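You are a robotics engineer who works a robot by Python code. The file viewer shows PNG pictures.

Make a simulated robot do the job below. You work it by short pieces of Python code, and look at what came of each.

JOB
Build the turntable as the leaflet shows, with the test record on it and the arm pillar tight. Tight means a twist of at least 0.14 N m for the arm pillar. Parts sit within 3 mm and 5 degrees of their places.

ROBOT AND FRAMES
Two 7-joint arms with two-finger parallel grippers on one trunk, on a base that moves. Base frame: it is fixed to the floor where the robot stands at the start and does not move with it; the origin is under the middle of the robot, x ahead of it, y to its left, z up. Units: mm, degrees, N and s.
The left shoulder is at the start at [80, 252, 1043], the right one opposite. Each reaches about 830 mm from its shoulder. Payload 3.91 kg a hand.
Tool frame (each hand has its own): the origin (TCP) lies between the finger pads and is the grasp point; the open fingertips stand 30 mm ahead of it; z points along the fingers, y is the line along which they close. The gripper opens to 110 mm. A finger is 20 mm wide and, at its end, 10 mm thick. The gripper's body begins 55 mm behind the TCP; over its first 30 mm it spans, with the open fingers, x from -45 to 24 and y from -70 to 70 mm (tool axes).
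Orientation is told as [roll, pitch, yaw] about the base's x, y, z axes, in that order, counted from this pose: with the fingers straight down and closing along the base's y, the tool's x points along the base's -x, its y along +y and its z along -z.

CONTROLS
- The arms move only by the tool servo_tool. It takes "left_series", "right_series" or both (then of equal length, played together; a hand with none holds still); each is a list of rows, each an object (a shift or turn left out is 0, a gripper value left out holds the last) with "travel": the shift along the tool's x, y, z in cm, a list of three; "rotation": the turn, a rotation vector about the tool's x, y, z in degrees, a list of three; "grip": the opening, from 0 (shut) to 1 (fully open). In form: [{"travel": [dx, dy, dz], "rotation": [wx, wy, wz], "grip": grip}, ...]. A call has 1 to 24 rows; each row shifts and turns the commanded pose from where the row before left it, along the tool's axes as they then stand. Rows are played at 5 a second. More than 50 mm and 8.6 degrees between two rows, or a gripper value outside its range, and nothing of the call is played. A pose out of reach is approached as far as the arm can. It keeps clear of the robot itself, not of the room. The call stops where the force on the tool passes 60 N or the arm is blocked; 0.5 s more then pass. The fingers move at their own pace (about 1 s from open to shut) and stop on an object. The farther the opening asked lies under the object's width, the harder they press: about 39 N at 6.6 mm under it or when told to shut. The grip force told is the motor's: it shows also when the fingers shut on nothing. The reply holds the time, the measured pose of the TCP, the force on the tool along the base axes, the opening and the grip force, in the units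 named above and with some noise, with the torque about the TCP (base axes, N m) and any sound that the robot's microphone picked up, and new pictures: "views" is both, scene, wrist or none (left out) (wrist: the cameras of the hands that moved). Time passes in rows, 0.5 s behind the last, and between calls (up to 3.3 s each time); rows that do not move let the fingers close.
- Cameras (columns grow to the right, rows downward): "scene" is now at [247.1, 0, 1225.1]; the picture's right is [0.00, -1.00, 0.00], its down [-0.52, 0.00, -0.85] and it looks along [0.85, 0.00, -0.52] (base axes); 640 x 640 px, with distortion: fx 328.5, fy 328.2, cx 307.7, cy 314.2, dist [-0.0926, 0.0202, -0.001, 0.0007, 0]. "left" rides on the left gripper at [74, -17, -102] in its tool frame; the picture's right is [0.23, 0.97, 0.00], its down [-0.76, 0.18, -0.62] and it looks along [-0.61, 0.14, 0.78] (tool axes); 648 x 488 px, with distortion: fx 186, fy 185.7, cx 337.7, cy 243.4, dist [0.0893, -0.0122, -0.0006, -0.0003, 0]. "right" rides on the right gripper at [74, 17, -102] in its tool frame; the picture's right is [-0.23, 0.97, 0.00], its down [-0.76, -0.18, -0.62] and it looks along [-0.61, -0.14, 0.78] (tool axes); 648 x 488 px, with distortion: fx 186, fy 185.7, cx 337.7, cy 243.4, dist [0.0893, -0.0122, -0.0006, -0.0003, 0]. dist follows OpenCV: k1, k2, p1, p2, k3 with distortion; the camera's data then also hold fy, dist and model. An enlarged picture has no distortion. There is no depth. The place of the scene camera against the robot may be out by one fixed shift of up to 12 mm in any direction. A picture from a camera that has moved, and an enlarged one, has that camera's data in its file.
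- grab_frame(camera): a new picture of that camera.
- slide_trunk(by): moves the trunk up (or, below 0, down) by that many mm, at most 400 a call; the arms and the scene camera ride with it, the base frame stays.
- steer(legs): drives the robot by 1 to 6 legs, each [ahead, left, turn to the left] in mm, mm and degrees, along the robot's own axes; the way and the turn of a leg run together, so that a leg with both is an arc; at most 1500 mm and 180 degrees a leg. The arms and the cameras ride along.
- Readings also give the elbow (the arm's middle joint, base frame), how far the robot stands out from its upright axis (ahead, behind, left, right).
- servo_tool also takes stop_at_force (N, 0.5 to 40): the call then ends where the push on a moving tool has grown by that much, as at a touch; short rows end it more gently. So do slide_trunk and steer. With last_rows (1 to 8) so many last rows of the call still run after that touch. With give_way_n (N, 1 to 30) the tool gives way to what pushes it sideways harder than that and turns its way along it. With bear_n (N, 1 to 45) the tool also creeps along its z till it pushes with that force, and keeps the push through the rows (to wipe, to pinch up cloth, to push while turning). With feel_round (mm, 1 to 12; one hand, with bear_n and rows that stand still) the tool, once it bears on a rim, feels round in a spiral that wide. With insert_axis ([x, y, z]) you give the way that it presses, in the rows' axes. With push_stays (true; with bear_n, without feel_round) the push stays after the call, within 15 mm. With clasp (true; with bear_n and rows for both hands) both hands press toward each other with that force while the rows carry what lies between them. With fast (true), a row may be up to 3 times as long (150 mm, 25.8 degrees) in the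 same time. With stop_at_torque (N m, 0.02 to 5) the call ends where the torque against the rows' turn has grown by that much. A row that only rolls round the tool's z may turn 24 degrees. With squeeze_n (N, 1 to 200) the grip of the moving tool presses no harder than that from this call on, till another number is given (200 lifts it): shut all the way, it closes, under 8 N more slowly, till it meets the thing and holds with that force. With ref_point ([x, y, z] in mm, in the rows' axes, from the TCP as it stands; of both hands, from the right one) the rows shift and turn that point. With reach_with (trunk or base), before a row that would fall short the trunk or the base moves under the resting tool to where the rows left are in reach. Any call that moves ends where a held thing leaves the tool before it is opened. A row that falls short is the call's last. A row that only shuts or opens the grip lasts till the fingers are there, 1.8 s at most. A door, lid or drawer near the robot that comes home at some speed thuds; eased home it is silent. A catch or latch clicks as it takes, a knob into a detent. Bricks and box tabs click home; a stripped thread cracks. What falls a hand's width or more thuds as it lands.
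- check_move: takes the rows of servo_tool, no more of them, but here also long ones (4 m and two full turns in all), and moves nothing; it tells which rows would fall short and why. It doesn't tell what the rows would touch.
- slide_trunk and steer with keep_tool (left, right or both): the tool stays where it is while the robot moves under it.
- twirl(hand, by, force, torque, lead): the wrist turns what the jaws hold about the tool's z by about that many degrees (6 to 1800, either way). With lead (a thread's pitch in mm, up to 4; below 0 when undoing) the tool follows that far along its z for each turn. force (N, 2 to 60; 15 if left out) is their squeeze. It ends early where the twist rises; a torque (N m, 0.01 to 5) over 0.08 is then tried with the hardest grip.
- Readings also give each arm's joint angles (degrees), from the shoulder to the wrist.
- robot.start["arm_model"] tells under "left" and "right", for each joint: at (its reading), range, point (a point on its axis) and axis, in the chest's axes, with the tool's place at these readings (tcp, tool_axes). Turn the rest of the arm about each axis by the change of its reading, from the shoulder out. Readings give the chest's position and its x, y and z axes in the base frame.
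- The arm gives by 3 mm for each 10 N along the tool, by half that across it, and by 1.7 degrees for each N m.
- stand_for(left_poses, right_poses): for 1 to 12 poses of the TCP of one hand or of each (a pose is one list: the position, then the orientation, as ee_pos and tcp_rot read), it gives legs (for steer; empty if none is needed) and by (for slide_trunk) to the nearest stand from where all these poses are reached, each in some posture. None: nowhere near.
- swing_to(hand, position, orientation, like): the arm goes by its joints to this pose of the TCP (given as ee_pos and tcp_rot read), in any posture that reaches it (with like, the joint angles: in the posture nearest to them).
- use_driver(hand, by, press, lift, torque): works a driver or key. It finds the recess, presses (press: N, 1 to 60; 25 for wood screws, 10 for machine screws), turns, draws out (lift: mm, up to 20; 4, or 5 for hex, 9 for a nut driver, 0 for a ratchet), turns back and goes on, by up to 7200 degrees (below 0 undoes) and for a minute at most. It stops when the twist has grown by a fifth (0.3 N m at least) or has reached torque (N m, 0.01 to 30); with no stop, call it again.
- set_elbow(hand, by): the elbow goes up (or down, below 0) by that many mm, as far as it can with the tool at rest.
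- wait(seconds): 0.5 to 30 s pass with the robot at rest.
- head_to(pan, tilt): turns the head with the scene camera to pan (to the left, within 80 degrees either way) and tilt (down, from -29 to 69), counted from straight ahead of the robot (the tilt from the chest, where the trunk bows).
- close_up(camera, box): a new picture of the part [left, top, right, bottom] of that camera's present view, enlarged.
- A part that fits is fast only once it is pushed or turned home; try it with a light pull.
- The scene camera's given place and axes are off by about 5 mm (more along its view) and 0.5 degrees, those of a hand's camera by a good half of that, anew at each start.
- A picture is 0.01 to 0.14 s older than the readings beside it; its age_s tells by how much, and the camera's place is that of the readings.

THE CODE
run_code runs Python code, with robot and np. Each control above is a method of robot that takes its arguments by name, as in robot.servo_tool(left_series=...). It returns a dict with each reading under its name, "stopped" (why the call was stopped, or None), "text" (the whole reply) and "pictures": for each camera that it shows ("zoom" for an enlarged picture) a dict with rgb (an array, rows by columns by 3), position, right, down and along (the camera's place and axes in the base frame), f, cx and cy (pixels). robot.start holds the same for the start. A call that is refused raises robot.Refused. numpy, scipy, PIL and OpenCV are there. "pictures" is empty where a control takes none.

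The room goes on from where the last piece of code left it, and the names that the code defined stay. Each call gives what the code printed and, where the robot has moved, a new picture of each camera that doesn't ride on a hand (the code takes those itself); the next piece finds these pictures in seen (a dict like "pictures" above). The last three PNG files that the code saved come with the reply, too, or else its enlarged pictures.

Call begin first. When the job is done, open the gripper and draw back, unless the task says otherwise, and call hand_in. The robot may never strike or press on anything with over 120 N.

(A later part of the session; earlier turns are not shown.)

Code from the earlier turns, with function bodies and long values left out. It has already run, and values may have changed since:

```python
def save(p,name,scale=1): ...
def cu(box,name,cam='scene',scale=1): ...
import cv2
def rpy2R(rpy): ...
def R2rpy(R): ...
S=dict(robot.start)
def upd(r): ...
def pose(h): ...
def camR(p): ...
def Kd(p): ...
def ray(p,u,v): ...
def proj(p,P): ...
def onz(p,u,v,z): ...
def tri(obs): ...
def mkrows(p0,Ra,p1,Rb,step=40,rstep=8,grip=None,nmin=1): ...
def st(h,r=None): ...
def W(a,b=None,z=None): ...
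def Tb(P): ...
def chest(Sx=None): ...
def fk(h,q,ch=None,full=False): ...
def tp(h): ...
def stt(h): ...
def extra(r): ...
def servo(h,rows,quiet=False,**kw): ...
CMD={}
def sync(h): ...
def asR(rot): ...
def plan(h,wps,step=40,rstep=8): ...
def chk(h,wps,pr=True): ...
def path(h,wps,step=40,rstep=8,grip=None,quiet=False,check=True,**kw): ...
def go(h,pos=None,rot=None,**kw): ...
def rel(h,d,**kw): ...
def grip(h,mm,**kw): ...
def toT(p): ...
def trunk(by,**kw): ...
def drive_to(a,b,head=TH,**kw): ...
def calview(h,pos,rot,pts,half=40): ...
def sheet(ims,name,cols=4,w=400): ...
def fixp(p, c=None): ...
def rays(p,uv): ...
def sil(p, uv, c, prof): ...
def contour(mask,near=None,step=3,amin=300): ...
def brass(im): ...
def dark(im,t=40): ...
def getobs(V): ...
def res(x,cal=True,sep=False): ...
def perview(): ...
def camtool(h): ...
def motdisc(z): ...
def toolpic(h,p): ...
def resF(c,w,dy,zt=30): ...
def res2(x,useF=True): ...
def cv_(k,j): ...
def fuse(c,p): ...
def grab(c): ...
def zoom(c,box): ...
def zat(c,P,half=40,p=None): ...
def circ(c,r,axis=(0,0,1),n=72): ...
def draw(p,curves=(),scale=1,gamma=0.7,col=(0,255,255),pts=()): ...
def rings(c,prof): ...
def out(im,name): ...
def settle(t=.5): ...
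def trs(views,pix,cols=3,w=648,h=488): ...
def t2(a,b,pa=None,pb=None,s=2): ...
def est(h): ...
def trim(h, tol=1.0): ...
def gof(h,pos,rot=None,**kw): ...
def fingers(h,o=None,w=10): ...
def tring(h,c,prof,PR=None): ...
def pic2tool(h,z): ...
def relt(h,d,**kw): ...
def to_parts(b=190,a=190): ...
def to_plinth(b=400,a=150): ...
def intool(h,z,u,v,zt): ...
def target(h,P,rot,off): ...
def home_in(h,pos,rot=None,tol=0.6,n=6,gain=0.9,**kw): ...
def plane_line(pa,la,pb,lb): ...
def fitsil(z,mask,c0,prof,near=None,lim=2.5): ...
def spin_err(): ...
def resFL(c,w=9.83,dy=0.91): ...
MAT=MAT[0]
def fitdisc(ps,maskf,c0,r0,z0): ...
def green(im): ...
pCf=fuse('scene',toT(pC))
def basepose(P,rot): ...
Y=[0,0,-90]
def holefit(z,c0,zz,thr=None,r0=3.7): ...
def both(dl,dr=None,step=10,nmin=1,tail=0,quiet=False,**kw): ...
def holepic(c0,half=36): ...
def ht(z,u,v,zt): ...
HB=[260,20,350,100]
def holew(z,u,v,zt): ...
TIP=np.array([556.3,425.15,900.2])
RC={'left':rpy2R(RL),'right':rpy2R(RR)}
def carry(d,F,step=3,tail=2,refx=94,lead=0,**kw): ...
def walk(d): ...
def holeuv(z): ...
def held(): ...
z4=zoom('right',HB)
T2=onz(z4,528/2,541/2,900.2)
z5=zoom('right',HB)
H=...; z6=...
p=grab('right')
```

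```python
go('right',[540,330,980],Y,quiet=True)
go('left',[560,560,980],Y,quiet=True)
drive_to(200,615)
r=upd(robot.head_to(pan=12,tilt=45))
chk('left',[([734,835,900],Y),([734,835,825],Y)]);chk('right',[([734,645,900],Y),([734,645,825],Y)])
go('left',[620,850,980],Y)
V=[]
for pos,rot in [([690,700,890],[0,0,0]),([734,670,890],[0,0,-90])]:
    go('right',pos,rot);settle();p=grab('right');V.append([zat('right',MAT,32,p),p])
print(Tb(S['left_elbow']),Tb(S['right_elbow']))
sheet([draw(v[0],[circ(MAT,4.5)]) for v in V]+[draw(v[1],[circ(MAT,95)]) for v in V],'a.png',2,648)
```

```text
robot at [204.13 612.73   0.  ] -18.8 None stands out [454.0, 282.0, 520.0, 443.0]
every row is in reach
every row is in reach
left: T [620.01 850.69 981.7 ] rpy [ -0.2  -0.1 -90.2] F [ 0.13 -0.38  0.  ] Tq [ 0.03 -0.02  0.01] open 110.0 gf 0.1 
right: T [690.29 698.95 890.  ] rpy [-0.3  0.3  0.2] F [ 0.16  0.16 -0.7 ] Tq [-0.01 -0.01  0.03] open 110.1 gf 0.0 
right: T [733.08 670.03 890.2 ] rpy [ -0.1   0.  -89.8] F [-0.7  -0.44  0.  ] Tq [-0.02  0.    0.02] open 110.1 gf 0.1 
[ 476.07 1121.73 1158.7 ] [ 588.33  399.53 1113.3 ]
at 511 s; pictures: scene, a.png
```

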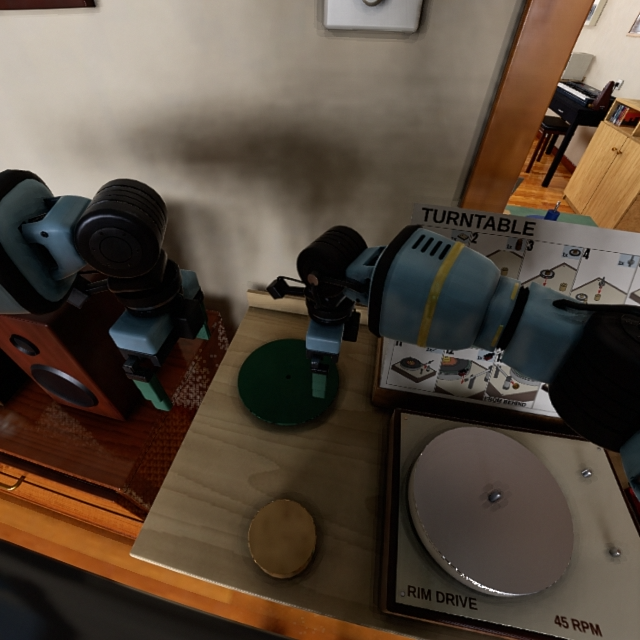

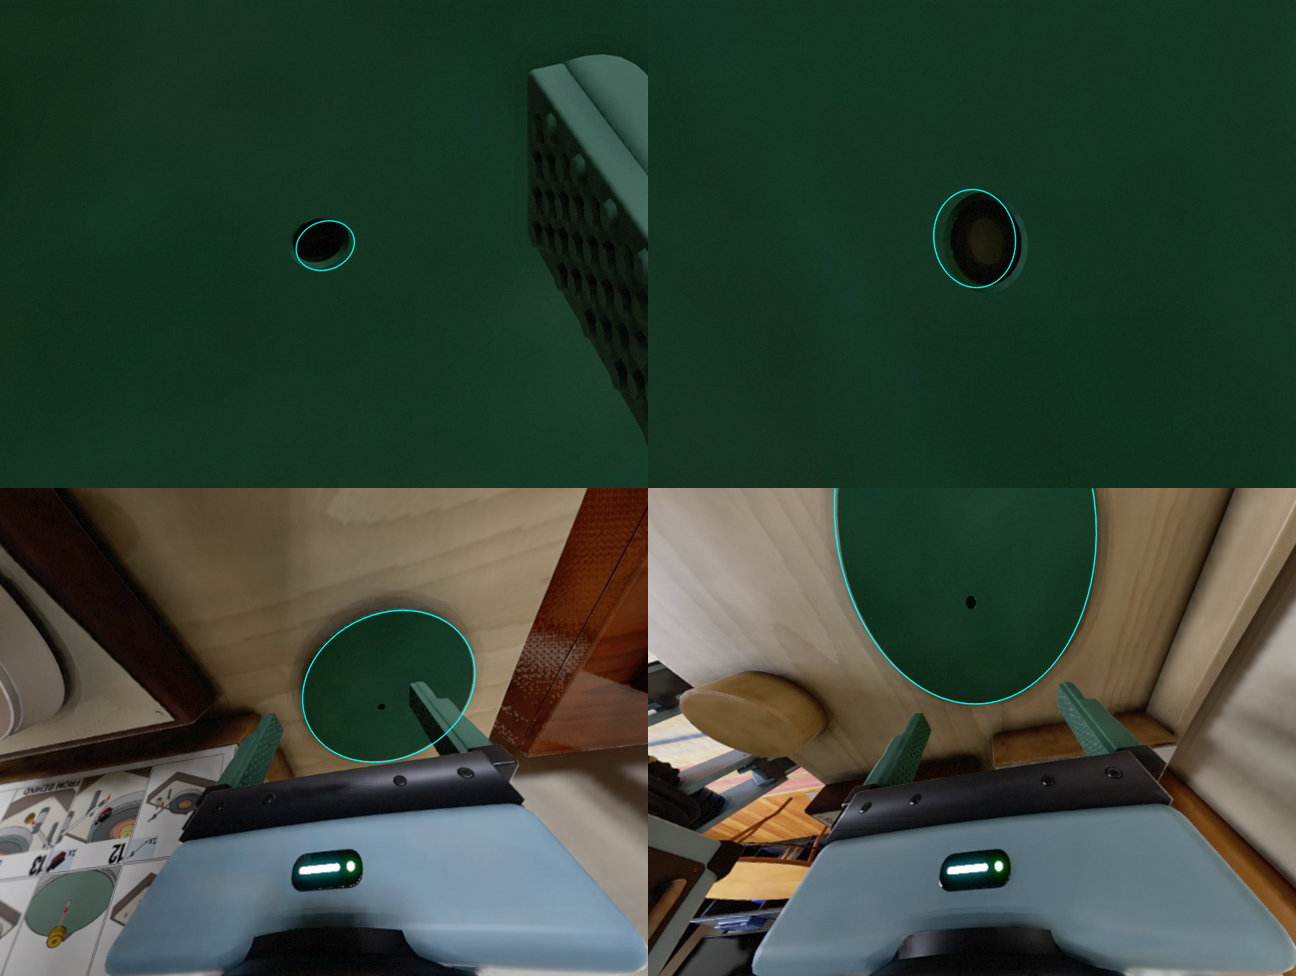

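```python
M2=trs([v[0] for v in V],[(322,244),(983,241)]);print(M2);M2=M2[0]
print(fitdisc([v[1] for v in V],green,M2,95,M2[2]))
def armpts(h):
    P,R,pts,_=fk(h,S[h+'_joint angles'],full=True); return Tb(pts[1]),Tb(pts[3]),Tb(pts[5]),Tb(P)
def boxdist(h,lo,hi):
    s_,e,w,t=armpts(h); ps=np.r_[np.linspace(s_,e,20),np.linspace(e,w,20),np.linspace(w,t,10)]
    d=np.linalg.norm(np.maximum(0,np.maximum(np.array(lo)-ps,ps-np.array(hi))),axis=1); return round(d.min()),ps[d.argmin()],e
SPK=([588,999,790],[780,1170,1048])
go('right',[734,646,880],[0,2.5,-90],quiet=True)
print(boxdist('left',*SPK))
for pos in([700,835,940],[734,835,890],[734,835,860]):
    go('left',pos,[0,-2.5,-90],quiet=True,step=20); d=boxdist('left',*SPK);print(d)
    if d[0]<105: break
```

```text
(array([734.86, 739.74, 800.77]), array([0.16, 0.16]))
(array([734.75, 739.63, 796.89,  96.35]), np.float64(0.2573320694933372))
(126, array([ 551.31,  979.8 , 1166.7 ]), array([ 474.94, 1123.01, 1159.55]))
(87, array([ 583.38,  995.74, 1135.23]), array([ 513.43, 1085.34, 1138.37]))
at 513 s; pictures: scene
```

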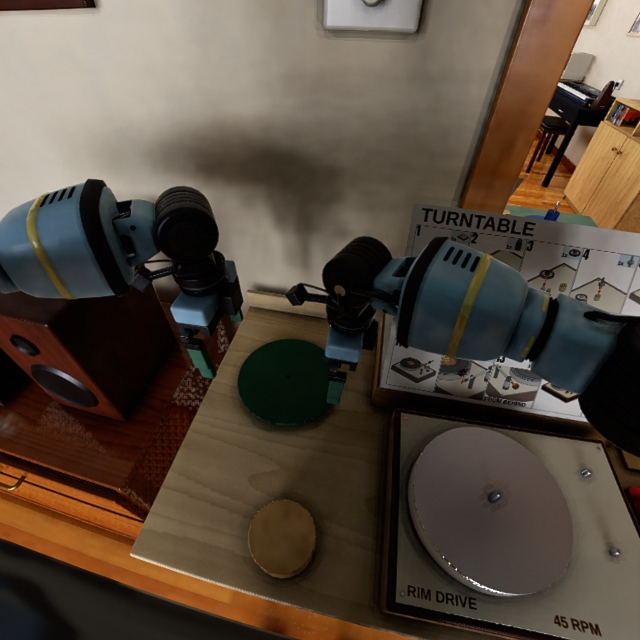

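```python
r=upd(robot.set_elbow(hand='left',by=130));extra(r);stt('left');print(boxdist('left',*SPK),S['left_joint angles'])
for pos in([734,835,920],[734,835,890],[734,835,860]):
    go('left',pos,[0,-2.5,-90],quiet=True,step=10); d=boxdist('left',*SPK);print(d)
    if d[0]<105: break
```

```text
left: T [700.67 835.29 941.5 ] rpy [  0.   -2.3 -90. ] F [-0.79  0.16  0.  ] Tq [ 0.01  0.   -0.01] open 110.0 gf 0.0 
(157, array([ 643.28,  907.59, 1175.16]), array([ 518.24, 1047.86, 1271.53])) [143.6, 37.1, -134.0, 104.7, 109.6, -59.2, -36.5]
(135, array([ 650.47,  928.71, 1163.62]), array([ 535.17, 1044.36, 1236.18]))
(112, array([ 643.43,  936.68, 1141.42]), array([ 540.94, 1042.84, 1209.38]))
(91, array([ 634.78,  949.08, 1124.04]), array([ 544.65, 1044.4 , 1188.6 ]))
at 518 s; pictures: scene
```

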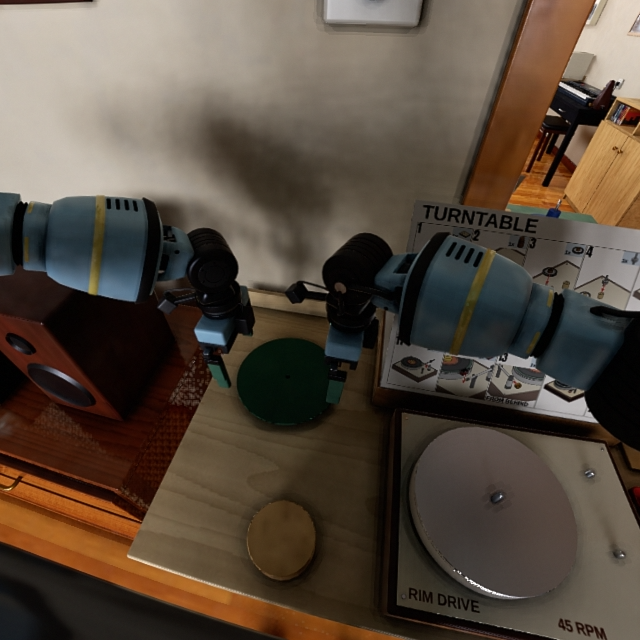

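```python
r=upd(robot.set_elbow(hand='left',by=110));extra(r);stt('left');print(boxdist('left',*SPK),S['left_joint angles'])
RR=[0,2.5,-90];RL=[0,-2.5,-90];RC={'left':rpy2R(RL),'right':rpy2R(RR)}
M2=np.array([734.8,739.7,800.5])
if boxdist('left',*SPK)[0]>120:
  for h,sg,RX in(('left',1,RL),('right',-1,RR)):
    go(h,[M2[0],M2[1]+sg*95,850],RX,step=10,stop_at_force=4,quiet=True);settle();home_in(h,[M2[0],M2[1]+sg*95,850],RX,tol=1.5,n=2)
    go(h,CMD[h][0]+[0,0,-28],None,step=7,stop_at_force=4,quiet=True);settle();home_in(h,[M2[0],M2[1]+sg*94,822],RX,tol=1,n=3,stop_at_force=4)
print(boxdist('left',*SPK))
P,R=est('left');zl=zat('left',P+R@[0,0,25],90);P,R=est('right');zr=zat('right',P+R@[0,0,25],90)
sheet([draw(z,[circ(M2,95)[::-1] if z is zl else circ(M2,95)[:0+2]]) for z in(zl,zr)],'a.png',2,800)
```

```text
>> left hand out of reach, approached as far as the arm can: row 1
left: T [735.64 835.71 863.5 ] rpy [  0.2  -2.4 -89.9] F [0.98 1.17 1.  ] Tq [-0.02  0.03  0.03] open 110.0 gf 0.0 
(126, array([ 669.05,  900.67, 1126.9 ]), array([ 555.58,  997.86, 1252.14])) [137.4, 26.5, -144.9, 93.3, 116.6, -45.7, -44.1]
home_in 1 err [-0.18  0.16 -0.1 ] [  0.11  -2.68 -90.01]
home_in 1 err [0.63 0.38 0.11] [  0.07  -2.62 -90.03]
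home_in 0 err [-0.76 -0.58  0.52] [ -0.11   2.64 -89.76]
home_in 1 err [ 0.74  0.09 -0.19] [ -0.12   2.57 -89.79]
(86, array([ 641.87,  936.4 , 1107.05]), array([ 557.67, 1020.48, 1192.01]))
at 531 s; pictures: scene, a.png
```

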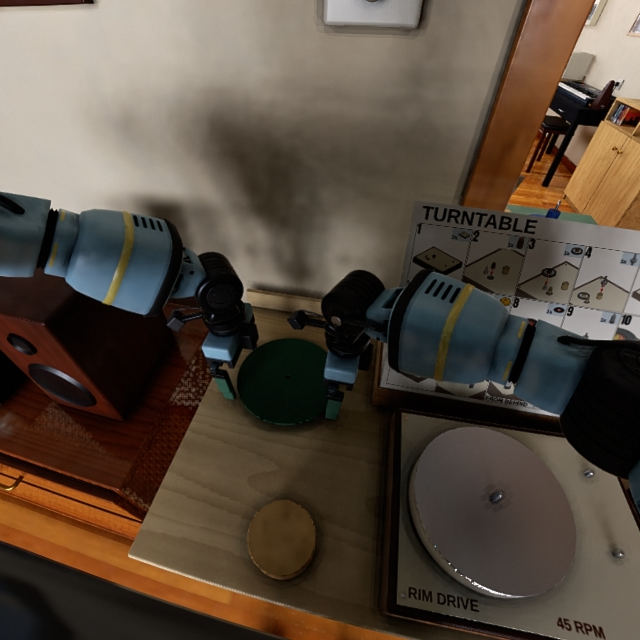

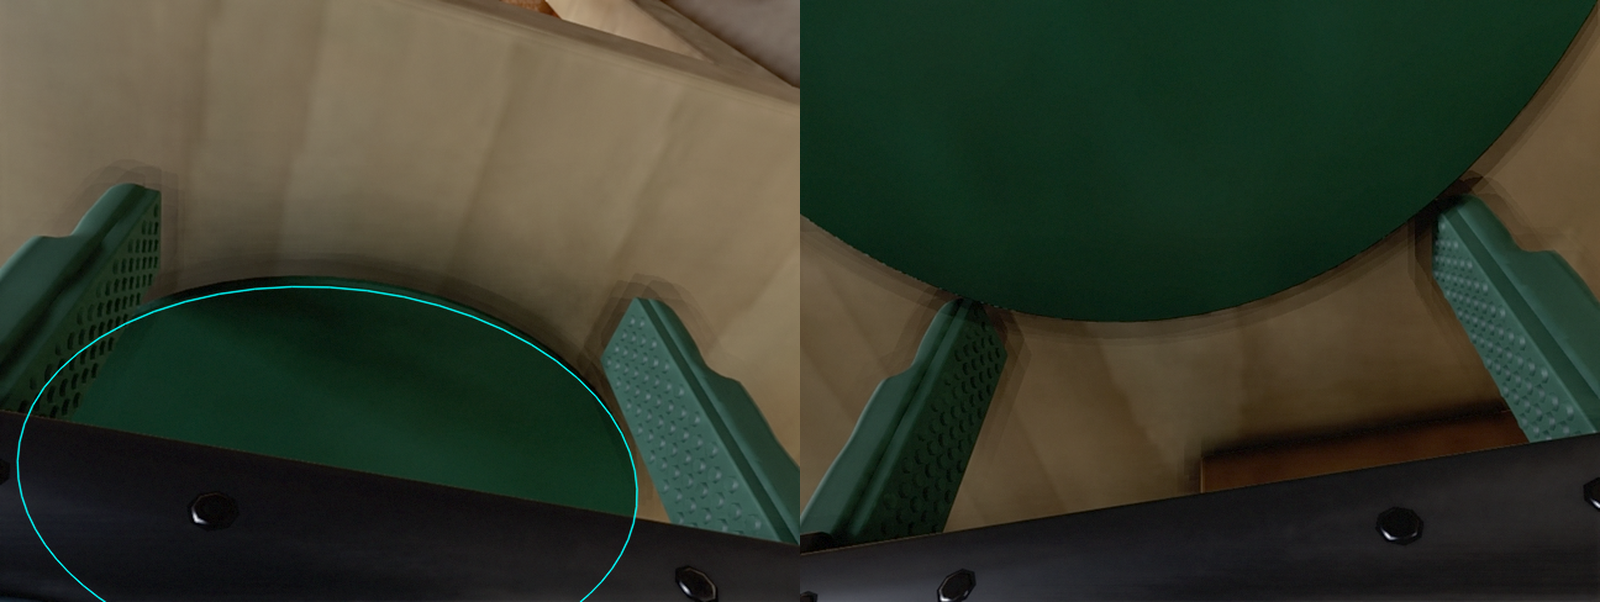

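```python
pS=fuse('scene',toT(seen['scene']))
print(tri([(pS,45,322),(pCf,236,203)]),tri([(pS,124,420),(pCf,243,284)]))
r=upd(robot.set_elbow(hand='left',by=60));extra(r);stt('left');print(boxdist('left',*SPK))
Pl,_=est('left');Pr,_=est('right');print(Pl,Pr)
both([M2[0]-Pl[0],M2[1]+90.5-Pl[1],822-Pl[2]],[M2[0]-Pr[0],M2[1]-90.5-Pr[1],822-Pr[2]],step=1.5,tail=1)
carry([0,0,0],6,tail=4,refx=88)
carry([0,0,0],12,tail=3,refx=88)
print(boxdist('left',*SPK))
HB=[250,20,360,110]
z0=zoom('right',HB)
carry([0,0,7],12,step=2,tail=1,refx=88)
z1=zoom('right',HB);print(boxdist('left',*SPK))
sheet([draw(z0,gamma=.5),draw(z1,gamma=.5)],'a.png',2,648)
```

```text
(array([ 593.49, 1003.96, 1043.93]), array([1.98, 1.98])) (array([ 590.39, 1002.17,  796.69]), array([1., 1.]))
   >> left hand out of reach, approached as far as the arm can: row 1
left: T [734.35 833.27 823.1 ] rpy [ -0.1  -2.6 -90. ] F [ 0.35  0.22 -0.7 ] Tq [-0.    0.01 -0.02] open 110.0 gf 0.0 
(110, array([ 655.78,  910.84, 1114.12]), array([ 566.81,  986.85, 1226.8 ]))
[734.43 833.68 822.43] [735.89 645.74 821.51]
left: T [734.1  830.87 821.6 ] rpy [ -0.1  -2.6 -90. ] F [-0.38 -0.13  0.3 ] Tq [ 0.01 -0.01 -0.01] open 110.0 gf 0.0 
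right: T [735.28 648.63 822.5 ] rpy [ -0.1   2.5 -90.2] F [ 0.19 -0.25  0.3 ] Tq [0.02 0.01 0.  ] open 110.1 gf 0.0 
left: T [735.49 827.33 823.  ] rpy [ -0.1  -2.2 -90.3] F [1.29 6.23 2.2 ] Tq [ 0.1  -0.02 -0.12] open 110.0 gf 0.0 
right: T [735.6  652.74 822.5 ] rpy [ -0.2   2.1 -89.9] F [ 0.07 -6.2   2.1 ] Tq [-0.11  0.07  0.22] open 110.1 gf 0.0 
left: T [735.37 827.08 823.1 ] rpy [ -0.1  -1.7 -90.3] F [ 1.63 11.83  1.6 ] Tq [ 0.23  0.   -0.12] open 110.0 gf 0.1 
right: T [735.69 653.09 822.5 ] rpy [ -0.3   1.7 -89.9] F [ -1.66 -10.79   2.2 ] Tq [-0.22  0.07  0.32] open 110.1 gf 0.5 
(110, array([ 648.49,  916.01, 1120.08]), array([ 568.49,  990.42, 1217.24]))
left: T [735.84 826.6  827.9 ] rpy [ -0.1  -1.9 -90.3] F [ 1.06 10.06 -0.4 ] Tq [ 0.26 -0.07 -0.15] open 110.0 gf 0.0 
right: T [735.12 651.95 827.8 ] rpy [ -0.3   1.6 -89.7] F [ -0.65 -10.34   0.1 ] Tq [-0.25  0.04  0.25] open 110.1 gf 0.5 
(112, array([ 656.83,  908.78, 1113.99]), array([ 567.14,  992.35, 1220.58]))
at 537 s; pictures: scene, a.png
```

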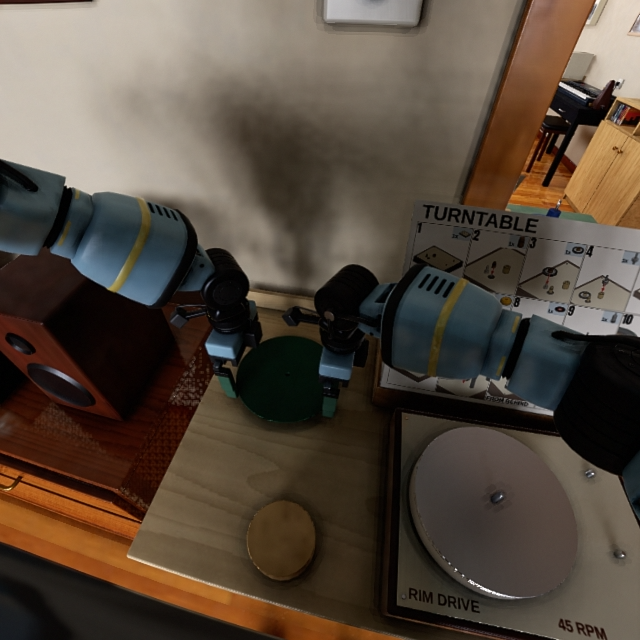

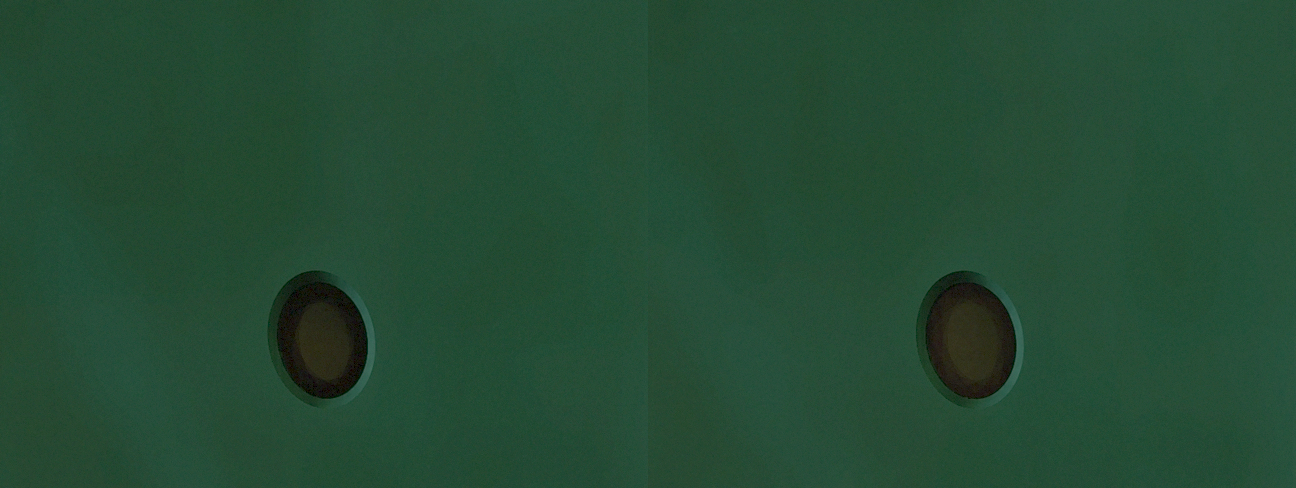

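```python
Hw=onz(z0,321,338,800.5);P,R=pic2tool('right',z0);ZT=(R.T@(Hw-P))[2];print(Hw,ZT)
def holeuv2(z):
    im=cv2.GaussianBlur(z['rgb'],(0,0),1.5).astype(float)
    m=~(im[...,1]>im[...,0]*1.45)
    c=contour(m,near=(321,338),step=1); return (c.max(0)+c.min(0))/2
uv0=holeuv2(z1);print(uv0)
def held():
    uv=holeuv2(zoom('right',HB)); print('hole uv',uv); assert np.linalg.norm(uv-uv0)<15 and abs(Tb(S['left_ft_force'])[1])>8
carry([0,0,0],17,tail=2,refx=88)
for i in range(3): carry([0,0,39],17,step=2.5,tail=1,refx=88);held();print(boxdist('left',*SPK)[0])
walk([-70,-10]);held()
walk([-70,-30]);held()
for i in range(4):
    z=zoom('right',HB);H,Ht=holew(z,321,338,ZT)
    d=(TIP[:2]-H[:2])/(4-i); print(H,d)
    walk(d);held()
z4=zoom('right',HB);H,Ht=holew(z4,321,338,ZT);print(H,Ht)
out(draw(z4,[circ(TIP,3.5),circ([TIP[0],TIP[1],H[2]],4.6)],1.5),'a.png')
```

```text
[734.7 740.3 800.5] 24.747126932912796
[322.5 340. ]
left: T [736.28 826.86 827.8 ] rpy [ -0.   -1.4 -90.2] F [ 0.58 17.8  -0.3 ] Tq [ 0.38 -0.06 -0.14] open 110.0 gf 0.1 
right: T [735.88 652.2  827.6 ] rpy [ -0.3   1.3 -89.7] F [ -1.75 -17.46   0.1 ] Tq [-0.4   0.04  0.42] open 110.1 gf 0.0 
left: T [735.87 827.14 865.4 ] rpy [ -0.2  -1.3 -90.1] F [ 2.54 16.98 -0.4 ] Tq [ 0.39 -0.04 -0.07] open 110.0 gf 0.1 
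right: T [735.44 652.58 865.9 ] rpy [ -0.3   1.2 -89.8] F [ -2.26 -17.21  -0.6 ] Tq [-0.45  0.04  0.48] open 110.1 gf 0.2 
hole uv [322.5 342. ]
129
left: T [737.49 826.1  904.2 ] rpy [ -0.1  -1.4 -90.2] F [ 2.6  17.74  0.2 ] Tq [ 0.38 -0.04 -0.13] open 110.0 gf 0.1 
right: T [735.72 652.99 904.1 ] rpy [ -0.3   1.2 -89.8] F [ -2.07 -16.19  -0.6 ] Tq [-0.4   0.03  0.39] open 110.1 gf 0.2 
hole uv [322.5 341.5]
148
left: T [736.63 826.76 943.7 ] rpy [ -0.1  -1.4 -90.2] F [ 1.59 16.35  0.1 ] Tq [ 0.39 -0.03 -0.16] open 110.0 gf 0.0 
right: T [735.6  653.37 942.2 ] rpy [ -0.3   1.3 -89.9] F [ -1.15 -16.1   -0.5 ] Tq [-0.37  0.07  0.33] open 110.1 gf 0.2 
hole uv [323. 342.]
169
robot at [135.48 602.63   0.  ] -18.8 None
left: T [664.76 817.48 943.7 ] rpy [  0.   -1.3 -90.2] F [ 1.4  17.55 -1.  ] Tq [ 0.42 -0.09 -0.14] open 110.0 gf 0.3 
right: T [663.79 642.   943.2 ] rpy [ -0.2   1.3 -89.7] F [ -2.38 -18.09  -1.1 ] Tq [-0.42  0.06  0.42] open 110.1 gf 0.2 
hole uv [323.5 342. ]
robot at [ 61.55 575.57   0.  ] -18.5 None
left: T [594.78 787.1  944.  ] rpy [  0.   -1.3 -90.2] F [ 1.09 17.24 -0.3 ] Tq [ 0.4  -0.04 -0.15] open 110.0 gf 0.5 
right: T [594.54 613.24 943.  ] rpy [ -0.2   1.3 -89.9] F [ -1.75 -18.41  -1.  ] Tq [-0.42  0.04  0.41] open 110.1 gf 0.2 
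hole uv [323.5 342. ]
[594.65 700.71 919.74] [ -9.59 -68.89]
robot at [ 54.14 500.97   0.  ] -19.0 None
left: T [587.49 719.71 943.7 ] rpy [ -0.1  -1.4 -90.2] F [ 0.9  17.17 -0.9 ] Tq [ 0.41 -0.06 -0.13] open 110.0 gf 0.1 
right: T [586.3  545.84 943.  ] rpy [ -0.3   1.3 -90. ] F [ -1.12 -17.14  -0.7 ] Tq [-0.4   0.05  0.41] open 110.1 gf 0.3 
hole uv [323.5 341.5]
[585.94 633.2  919.81] [ -9.88 -69.35]
robot at [ 47.35 433.95   0.  ] -19.1 None
left: T [576.67 647.75 942.  ] rpy [ -0.1  -1.3 -90.3] F [ 1.43 17.46  0.  ] Tq [ 0.39 -0.1  -0.14] open 110.0 gf 0.1 
right: T [576.8  473.07 943.8 ] rpy [ -0.2   1.2 -90. ] F [ -1.4  -18.82  -0.7 ] Tq [-0.4   0.08  0.37] open 110.1 gf 0.2 
hole uv [324.  341.5]
[576.47 560.7  920.57] [-10.09 -67.78]
robot at [ 31.12 363.67   0.  ] -18.5 None
left: T [567.63 581.78 942.9 ] rpy [ -0.1  -1.4 -90.3] F [ 0.71 17.11 -0.6 ] Tq [ 0.39 -0.09 -0.15] open 110.0 gf 0.1 
right: T [565.77 408.96 943.7 ] rpy [ -0.4   1.1 -90. ] F [ -0.77 -17.87  -0.2 ] Tq [-0.42  0.1   0.4 ] open 110.1 gf 0.3 
hole uv [323.5 341. ]
[566.26 494.9  920.69] [ -9.96 -69.75]
robot at [ 22.53 296.68   0.  ] -19.0 None
left: T [557.72 510.87 943.5 ] rpy [ -0.1  -1.4 -90.3] F [ 1.53 17.81 -1.1 ] Tq [ 0.41  0.01 -0.16] open 110.0 gf 0.1 
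right: T [557.   338.11 943.4 ] rpy [ -0.4   1.1 -90. ] F [ -2.04 -17.55  -0.3 ] Tq [-0.4   0.07  0.39] open 110.1 gf 0.1 
hole uv [322. 342.]
[556.61 425.93 920.19] [87.08  0.04 24.75]
at 558 s; pictures: scene, a.png
```

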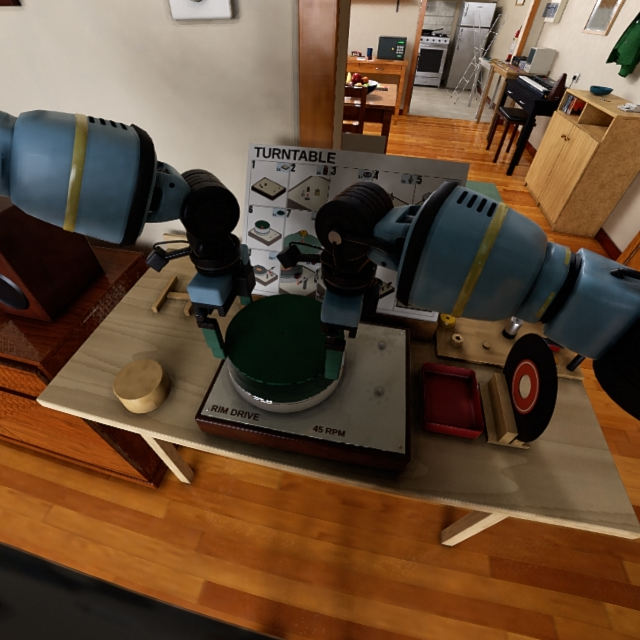

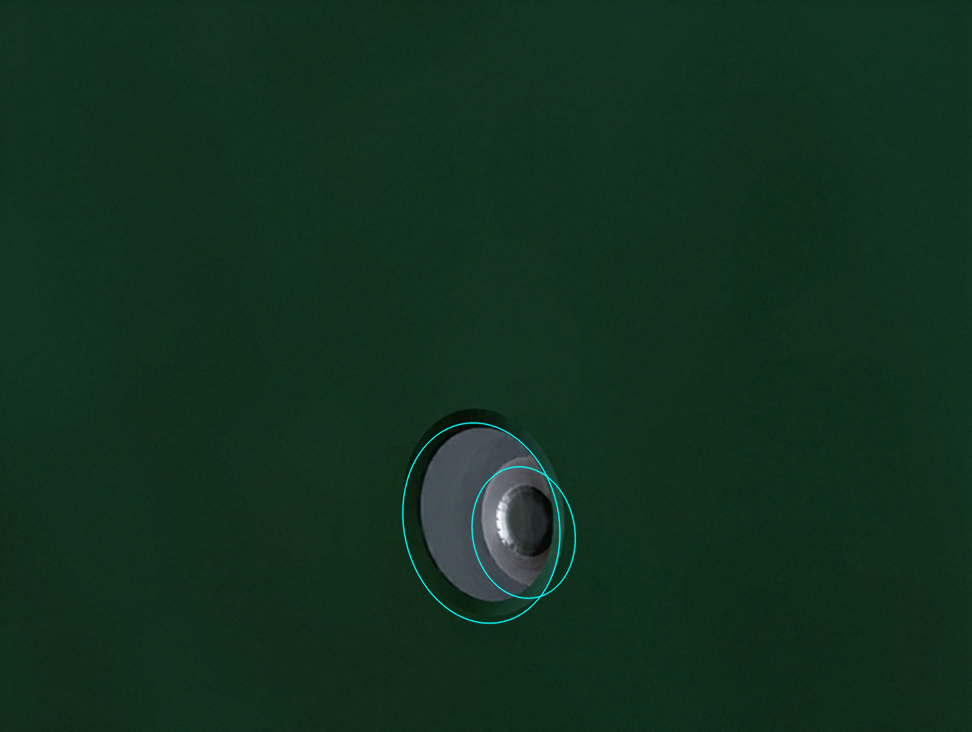

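```python
carry([0,0,-14],17,step=1.5,tail=2,refx=88)
z4=zoom('right',HB);H,Ht=holew(z4,322,340,ZT);print(H,Ht)
out(draw(z4,[circ(TIP,3.5),circ([TIP[0],TIP[1],H[2]],4.6)],2,gamma=.5),'a.png')
```

```text
left: T [555.44 511.37 930.  ] rpy [ -0.1  -1.4 -90.3] F [ 1.5  16.32 -1.6 ] Tq [ 0.41 -0.12 -0.24] open 110.0 gf 0.0 
right: T [555.07 337.25 929.5 ] rpy [ -0.4   1.4 -89.9] F [ -1.53 -17.17  -0.7 ] Tq [-0.36  0.07  0.38] open 110.1 gf 0.3 
[555.25 424.44 905.76] [86.93  0.08 24.75]
at 561 s; pictures: scene, a.png
```

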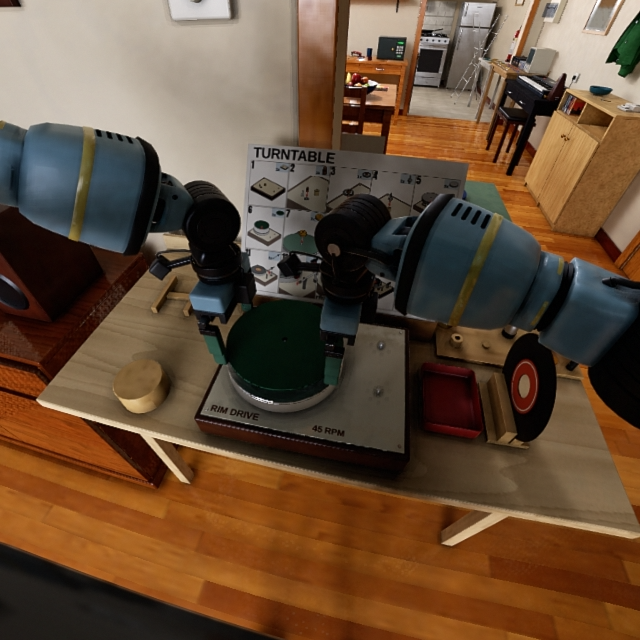

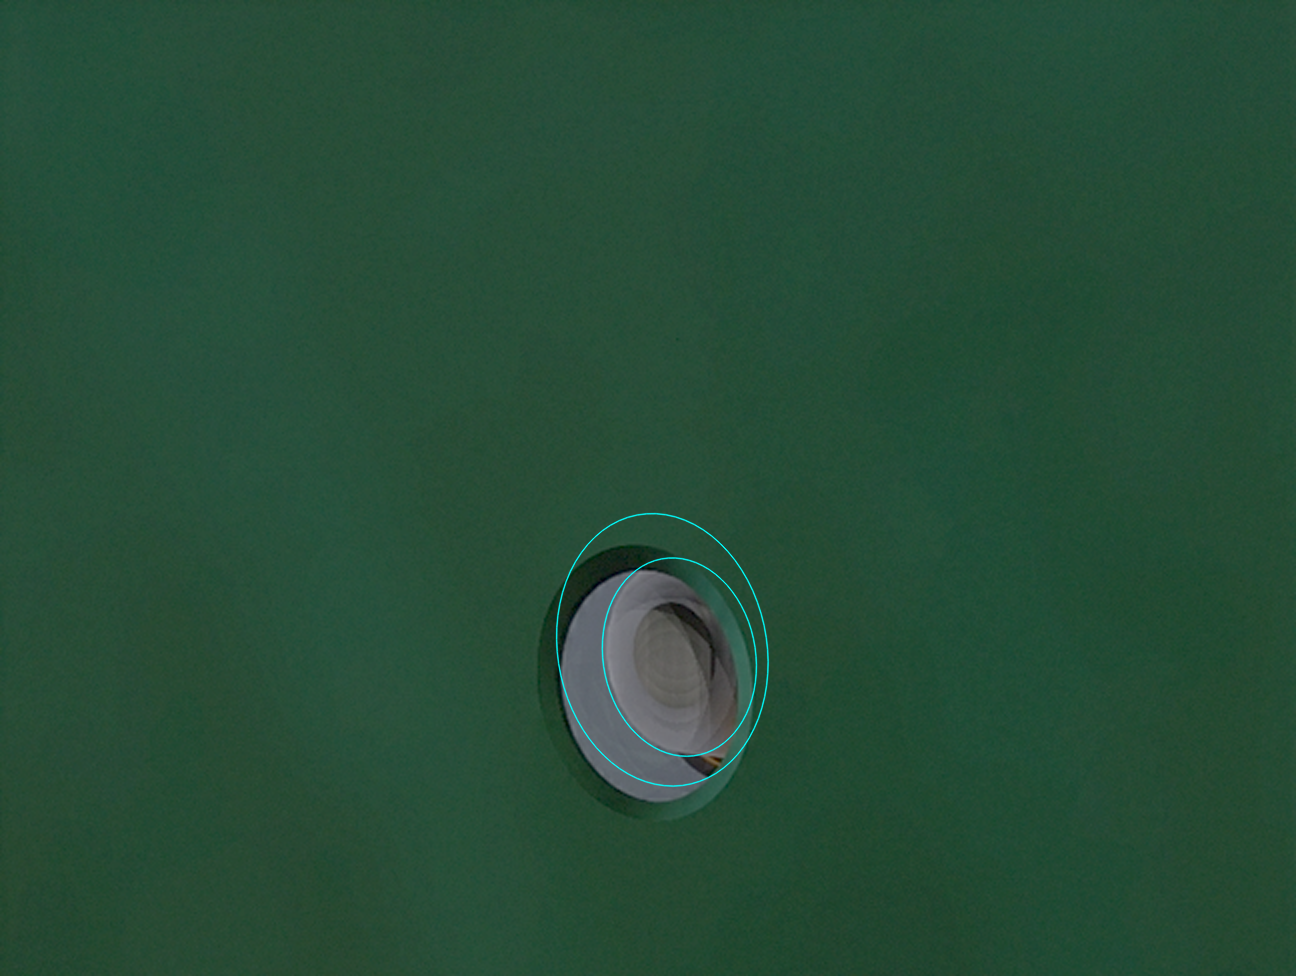

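```python
T2=onz(z4,675/2,655/2,900.2);print(T2,T2[:2]-H[:2])
carry([*(T2[:2]-H[:2]),-2],17,step=1,tail=2,refx=88)
z5=zoom('right',HB);H,Ht=holew(z5,322,340,ZT);print(H)
carry([0,0,-6],17,step=1,tail=2,refx=88)
z6=zoom('right',HB);H,Ht=holew(z6,322,340,ZT);print(H)
sheet([draw(z5,gamma=.5),draw(z6,gamma=.5)],'a.png',2,648)
```

```text
[556.18 425.29 900.2 ] [0.93 0.85]
left: T [557.02 511.06 926.  ] rpy [ -0.1  -1.4 -90.3] F [ 1.09 15.65 -1.  ] Tq [ 0.36 -0.05 -0.14] open 110.0 gf 0.0 
right: T [555.83 336.56 926.9 ] rpy [ -0.4   1.4 -89.9] F [ -1.28 -16.03  -0.4 ] Tq [-0.39  0.09  0.36] open 110.1 gf 0.0 
[555.53 424.08 904.09]
left: T [557.75 510.46 921.8 ] rpy [ -0.1  -1.4 -90.2] F [ 1.37 17.33 -0.6 ] Tq [ 0.38 -0.02 -0.1 ] open 110.0 gf 0.2 
right: T [555.48 337.6  921.1 ] rpy [ -0.4   1.4 -89.8] F [ -2.23 -17.3    0.  ] Tq [-0.37  0.08  0.37] open 110.1 gf 0.4 
[555.63 425.24 898.17]
at 564 s; pictures: scene, a.png
```

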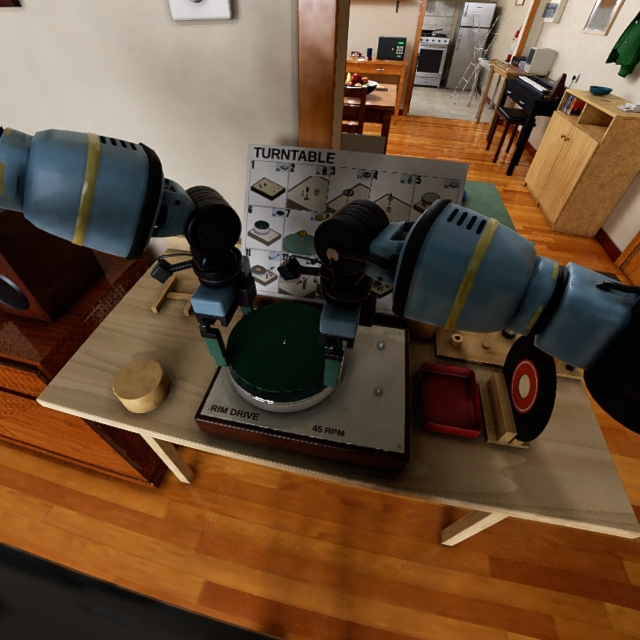

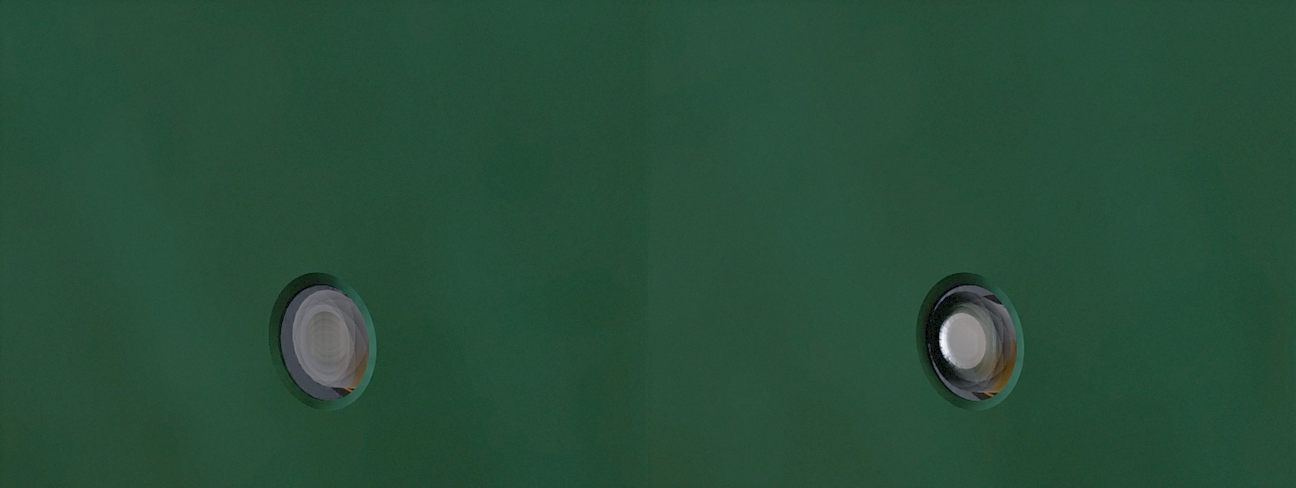

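```python
carry([0,0,-12.5],17,step=1,tail=2,refx=88)
carry([0,0,0],7,tail=3,refx=88);carry([0,0,0],2,tail=4,refx=88)
for h in RC: CMD[h]=(tp(h)[0],RC[h])
both([0,10,0],[0,-10,0],step=1,tail=1)
both([0,10,70],[0,-10,70],step=10,tail=1)
sync('left');sync('right')
go('left',[440,640,1080],[0,0,-30],quiet=True)
go('right',[480,330,960],[0,-15,-30],quiet=True);settle()
p=grab('right');z=zat('right',[556,425,885],40,p)
sheet([draw(p,[circ([556.3,425.15,880],95)]),draw(z,rings(TIP,[(880,4.6),(900.2,2)]))],'a.png',2,800)
```

```text
left: T [557.5 510.9 908.6] rpy [ -0.1  -1.4 -90.2] F [ 1.72 15.66 -0.6 ] Tq [ 0.37 -0.02 -0.07] open 110.0 gf 0.3 
right: T [555.42 337.48 908.6 ] rpy [ -0.4   1.4 -89.9] F [ -2.1  -15.78   0.2 ] Tq [-0.39  0.01  0.4 ] open 110.1 gf 0.2 
left: T [556.87 511.21 908.5 ] rpy [ -0.2  -2.  -90.4] F [ 1.13  7.65 -0.5 ] Tq [ 0.19 -0.09 -0.09] open 110.0 gf 0.1 
right: T [555.67 338.3  908.8 ] rpy [ -0.2   2.  -90. ] F [-0.21 -6.29 -0.4 ] Tq [-0.15  0.04  0.22] open 110.2 gf 0.1 
left: T [556.83 512.26 908.5 ] rpy [ -0.1  -2.5 -90.1] F [ 1.13  3.23 -0.6 ] Tq [ 0.07 -0.01  0.02] open 110.0 gf 0.5 
right: T [555.42 336.84 907.4 ] rpy [ -0.2   2.6 -90.3] F [-0.16 -1.11 -0.6 ] Tq [-0.05 -0.01  0.12] open 110.1 gf 0.1 
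left: T [556.92 520.51 907.9 ] rpy [ -0.2  -2.6 -90.3] F [ 0.57 -0.76  0.  ] Tq [0.   0.   0.02] open 110.0 gf 0.1 
right: T [554.92 327.29 908.2 ] rpy [ -0.2   2.6 -90.2] F [ 0.06 -0.19  0.9 ] Tq [ 0.01  0.   -0.01] open 110.1 gf 0.0 
left: T [556.78 530.38 978.9 ] rpy [ -0.1  -2.7 -90.2] F [-0.06 -0.13 -0.2 ] Tq [0.02 0.02 0.02] open 110.0 gf 0.0 
right: T [554.37 318.25 979.2 ] rpy [ -0.1   2.6 -90.3] F [0.16 0.47 0.8 ] Tq [0.   0.02 0.01] open 110.1 gf 0.1
at 578 s; pictures: scene, a.png
```

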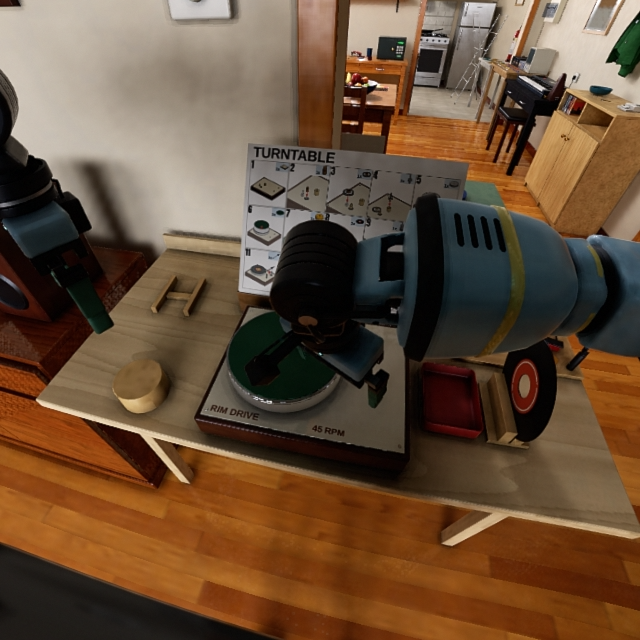

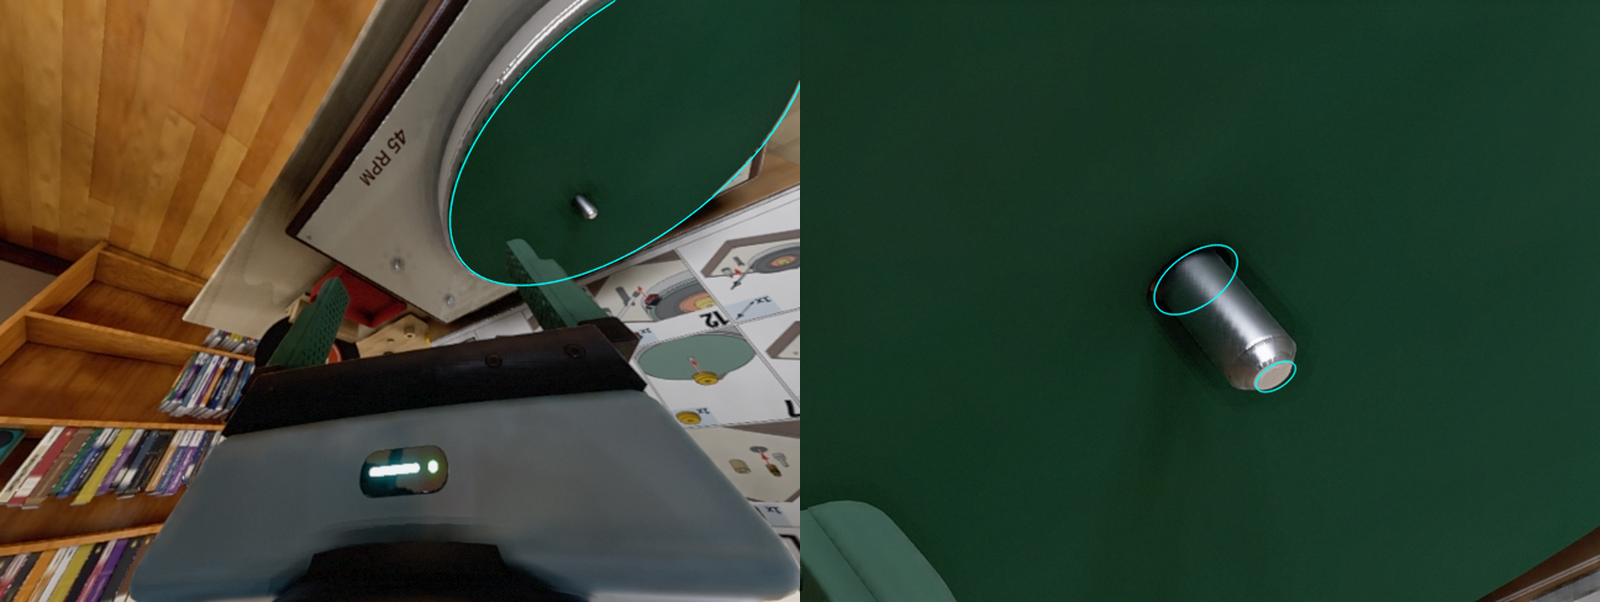

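```python
go('right',[450,300,1050],[0,0,-30],quiet=True,grip=54/110)
go('left',[380,600,1100],[0,0,-30],quiet=True)
drive_to(200,180)
r=upd(robot.head_to(pan=0,tilt=48))
stt('left');stt('right')
path('right',[([700,0,1050],[0,0,-130]),([740,40,1020],[0,0,130]),([760,60,960],[0,0,90])]);settle()
ADP=np.array([773.5,113,801.5])
V=[]
for pos,rot in [([765,70,900],[0,0,90]),([745,60,900],[0,0,160]),([773,95,870],[0,-15,90])]:
    go('right',pos,rot,step=20);settle();V.append(zat('right',ADP,40))
sheet([draw(v) for v in V],'a.png',3,648)
```

```text
robot at [204.2  185.16   0.  ] -18.7 None stands out [480.0, 285.0, 621.0, 355.0]
left: T [ 560.22  484.81 1101.1 ] rpy [  0.3   0.1 -30.3] F [-0.32 -0.63 -0.1 ] Tq [ 0.02 -0.02  0.03] open 110.0 gf 0.1 
right: T [ 631.58  183.91 1052.5 ] rpy [ -0.3  -0.2 -29.9] F [-0.03  0.41  0.6 ] Tq [-0.01  0.01  0.01] open 54.1 gf 0.0 
right: T [759.57  59.81 959.4 ] rpy [-0.1  0.  89.8] F [ 0.25  0.82 -0.5 ] Tq [0.03 0.02 0.03] open 54.1 gf 0.1 
right: T [764.06  68.48 899.9 ] rpy [-0.2  0.  89.9] F [-0.6  -0.41  1.1 ] Tq [-0.01  0.02  0.01] open 54.1 gf 0.2 
right: T [745.12  59.51 898.5 ] rpy [ -0.1   0.2 160.1] F [ 0.16 -0.16  0.6 ] Tq [-0.02  0.    0.01] open 54.1 gf 0.1 
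right: T [773.01  93.41 870.  ] rpy [  0.3 -14.9  90. ] F [-0.63  0.63 -0.1 ] Tq [-0.02  0.03 -0.04] open 54.1 gf 0.2
at 599 s; pictures: scene, a.png
```

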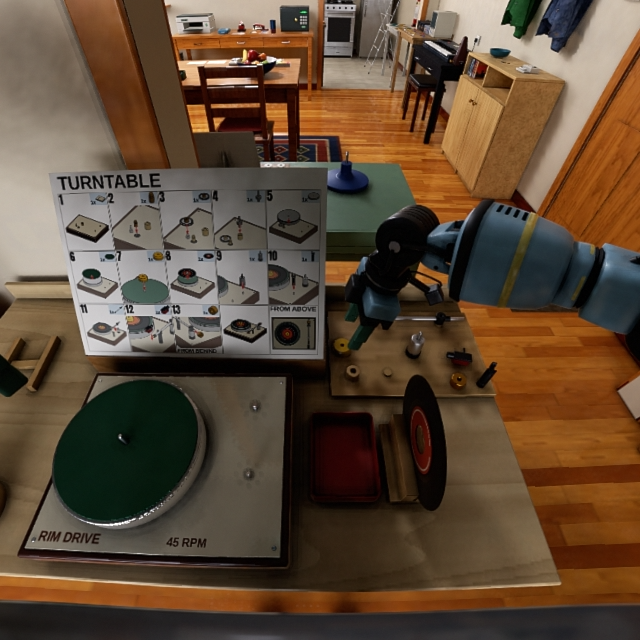

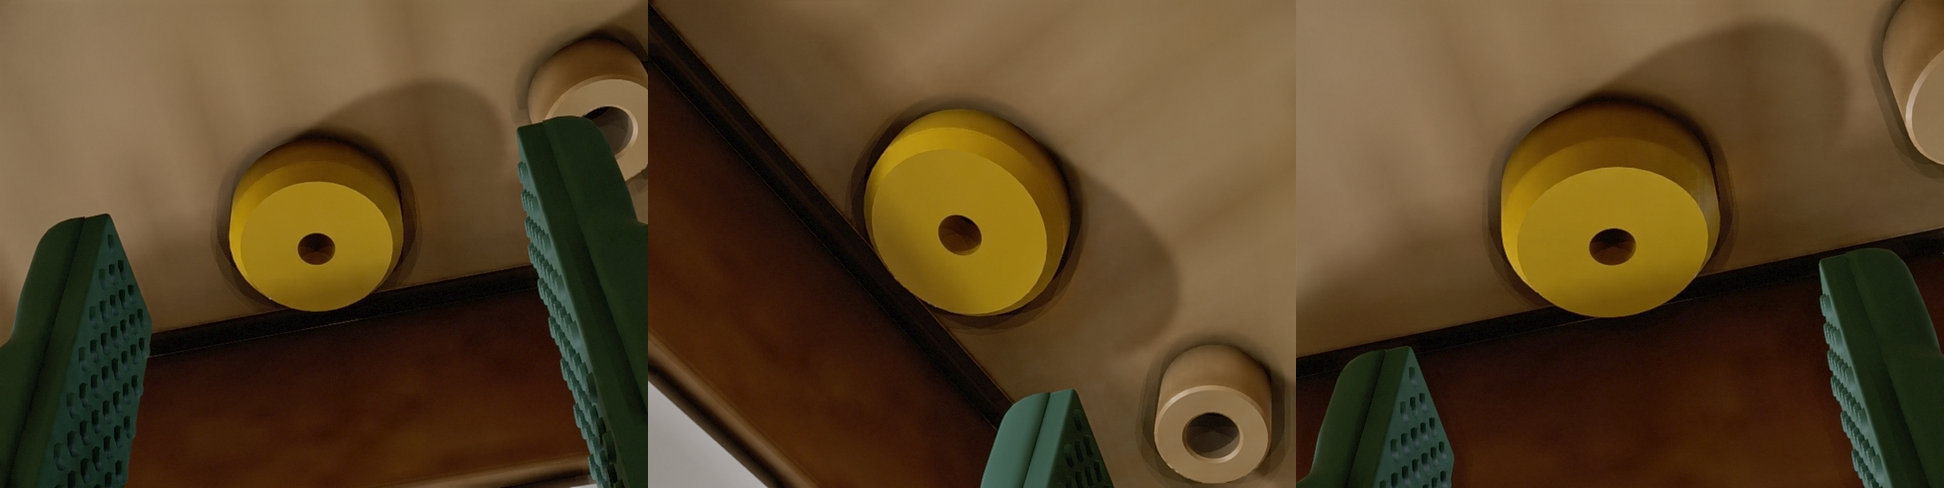

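```python
ADP=trs(V,[(316.5,248.5),(960,235),(1612.5,246.5)]);print(ADP);ADP=ADP[0]
APROF=[(787,18.5),(ADP[2]-4,18.5),(ADP[2],16),(ADP[2],3.8)]
ims=[draw(v,rings(ADP,APROF)) for v in V]
rotA=[0,-15,90]
pg=target('right',[ADP[0],ADP[1],793],rotA,[0,0,28.5]);print(pg)
go('right',pg+[0,0,22],rotA,step=10,stop_at_force=4);settle();home_in('right',pg+[0,0,22],rotA,tol=1,n=3)
rel('right',[0,0,-22],step=5,stop_at_force=4,check=False);settle();print(est('right'))
z=zat('right',ADP,45);ims.append(draw(z,rings(ADP,APROF)+fingers('right')))
sheet(ims,'a.png',2,648)
```

```text
(array([775.2 , 112.99, 802.9 ]), array([0.67, 0.44, 0.64]))
[775.2  105.61 820.53]
right: T [774.36 104.19 842.9 ] rpy [  0.2 -14.9  90.1] F [-0.    0.32  0.3 ] Tq [-0.01 -0.03  0.03] open 54.1 gf 0.1 
home_in 0 err [-0.17 -0.46  0.54] [ -0.06 -14.94  90.23]
right: T [775.94 105.14 820.7 ] rpy [  0.2 -14.9  90.1] F [ 0.22 -0.35 -0.1 ] Tq [-0.03  0.01  0.01] open 54.1 gf 0.0 
(array([775.42, 105.97, 820.05]), array([[ 0.  , -1.  , -0.  ],
       [-0.97, -0.  ,  0.26],
       [-0.26,  0.  , -0.97]]))
at 603 s; pictures: scene, a.png
```

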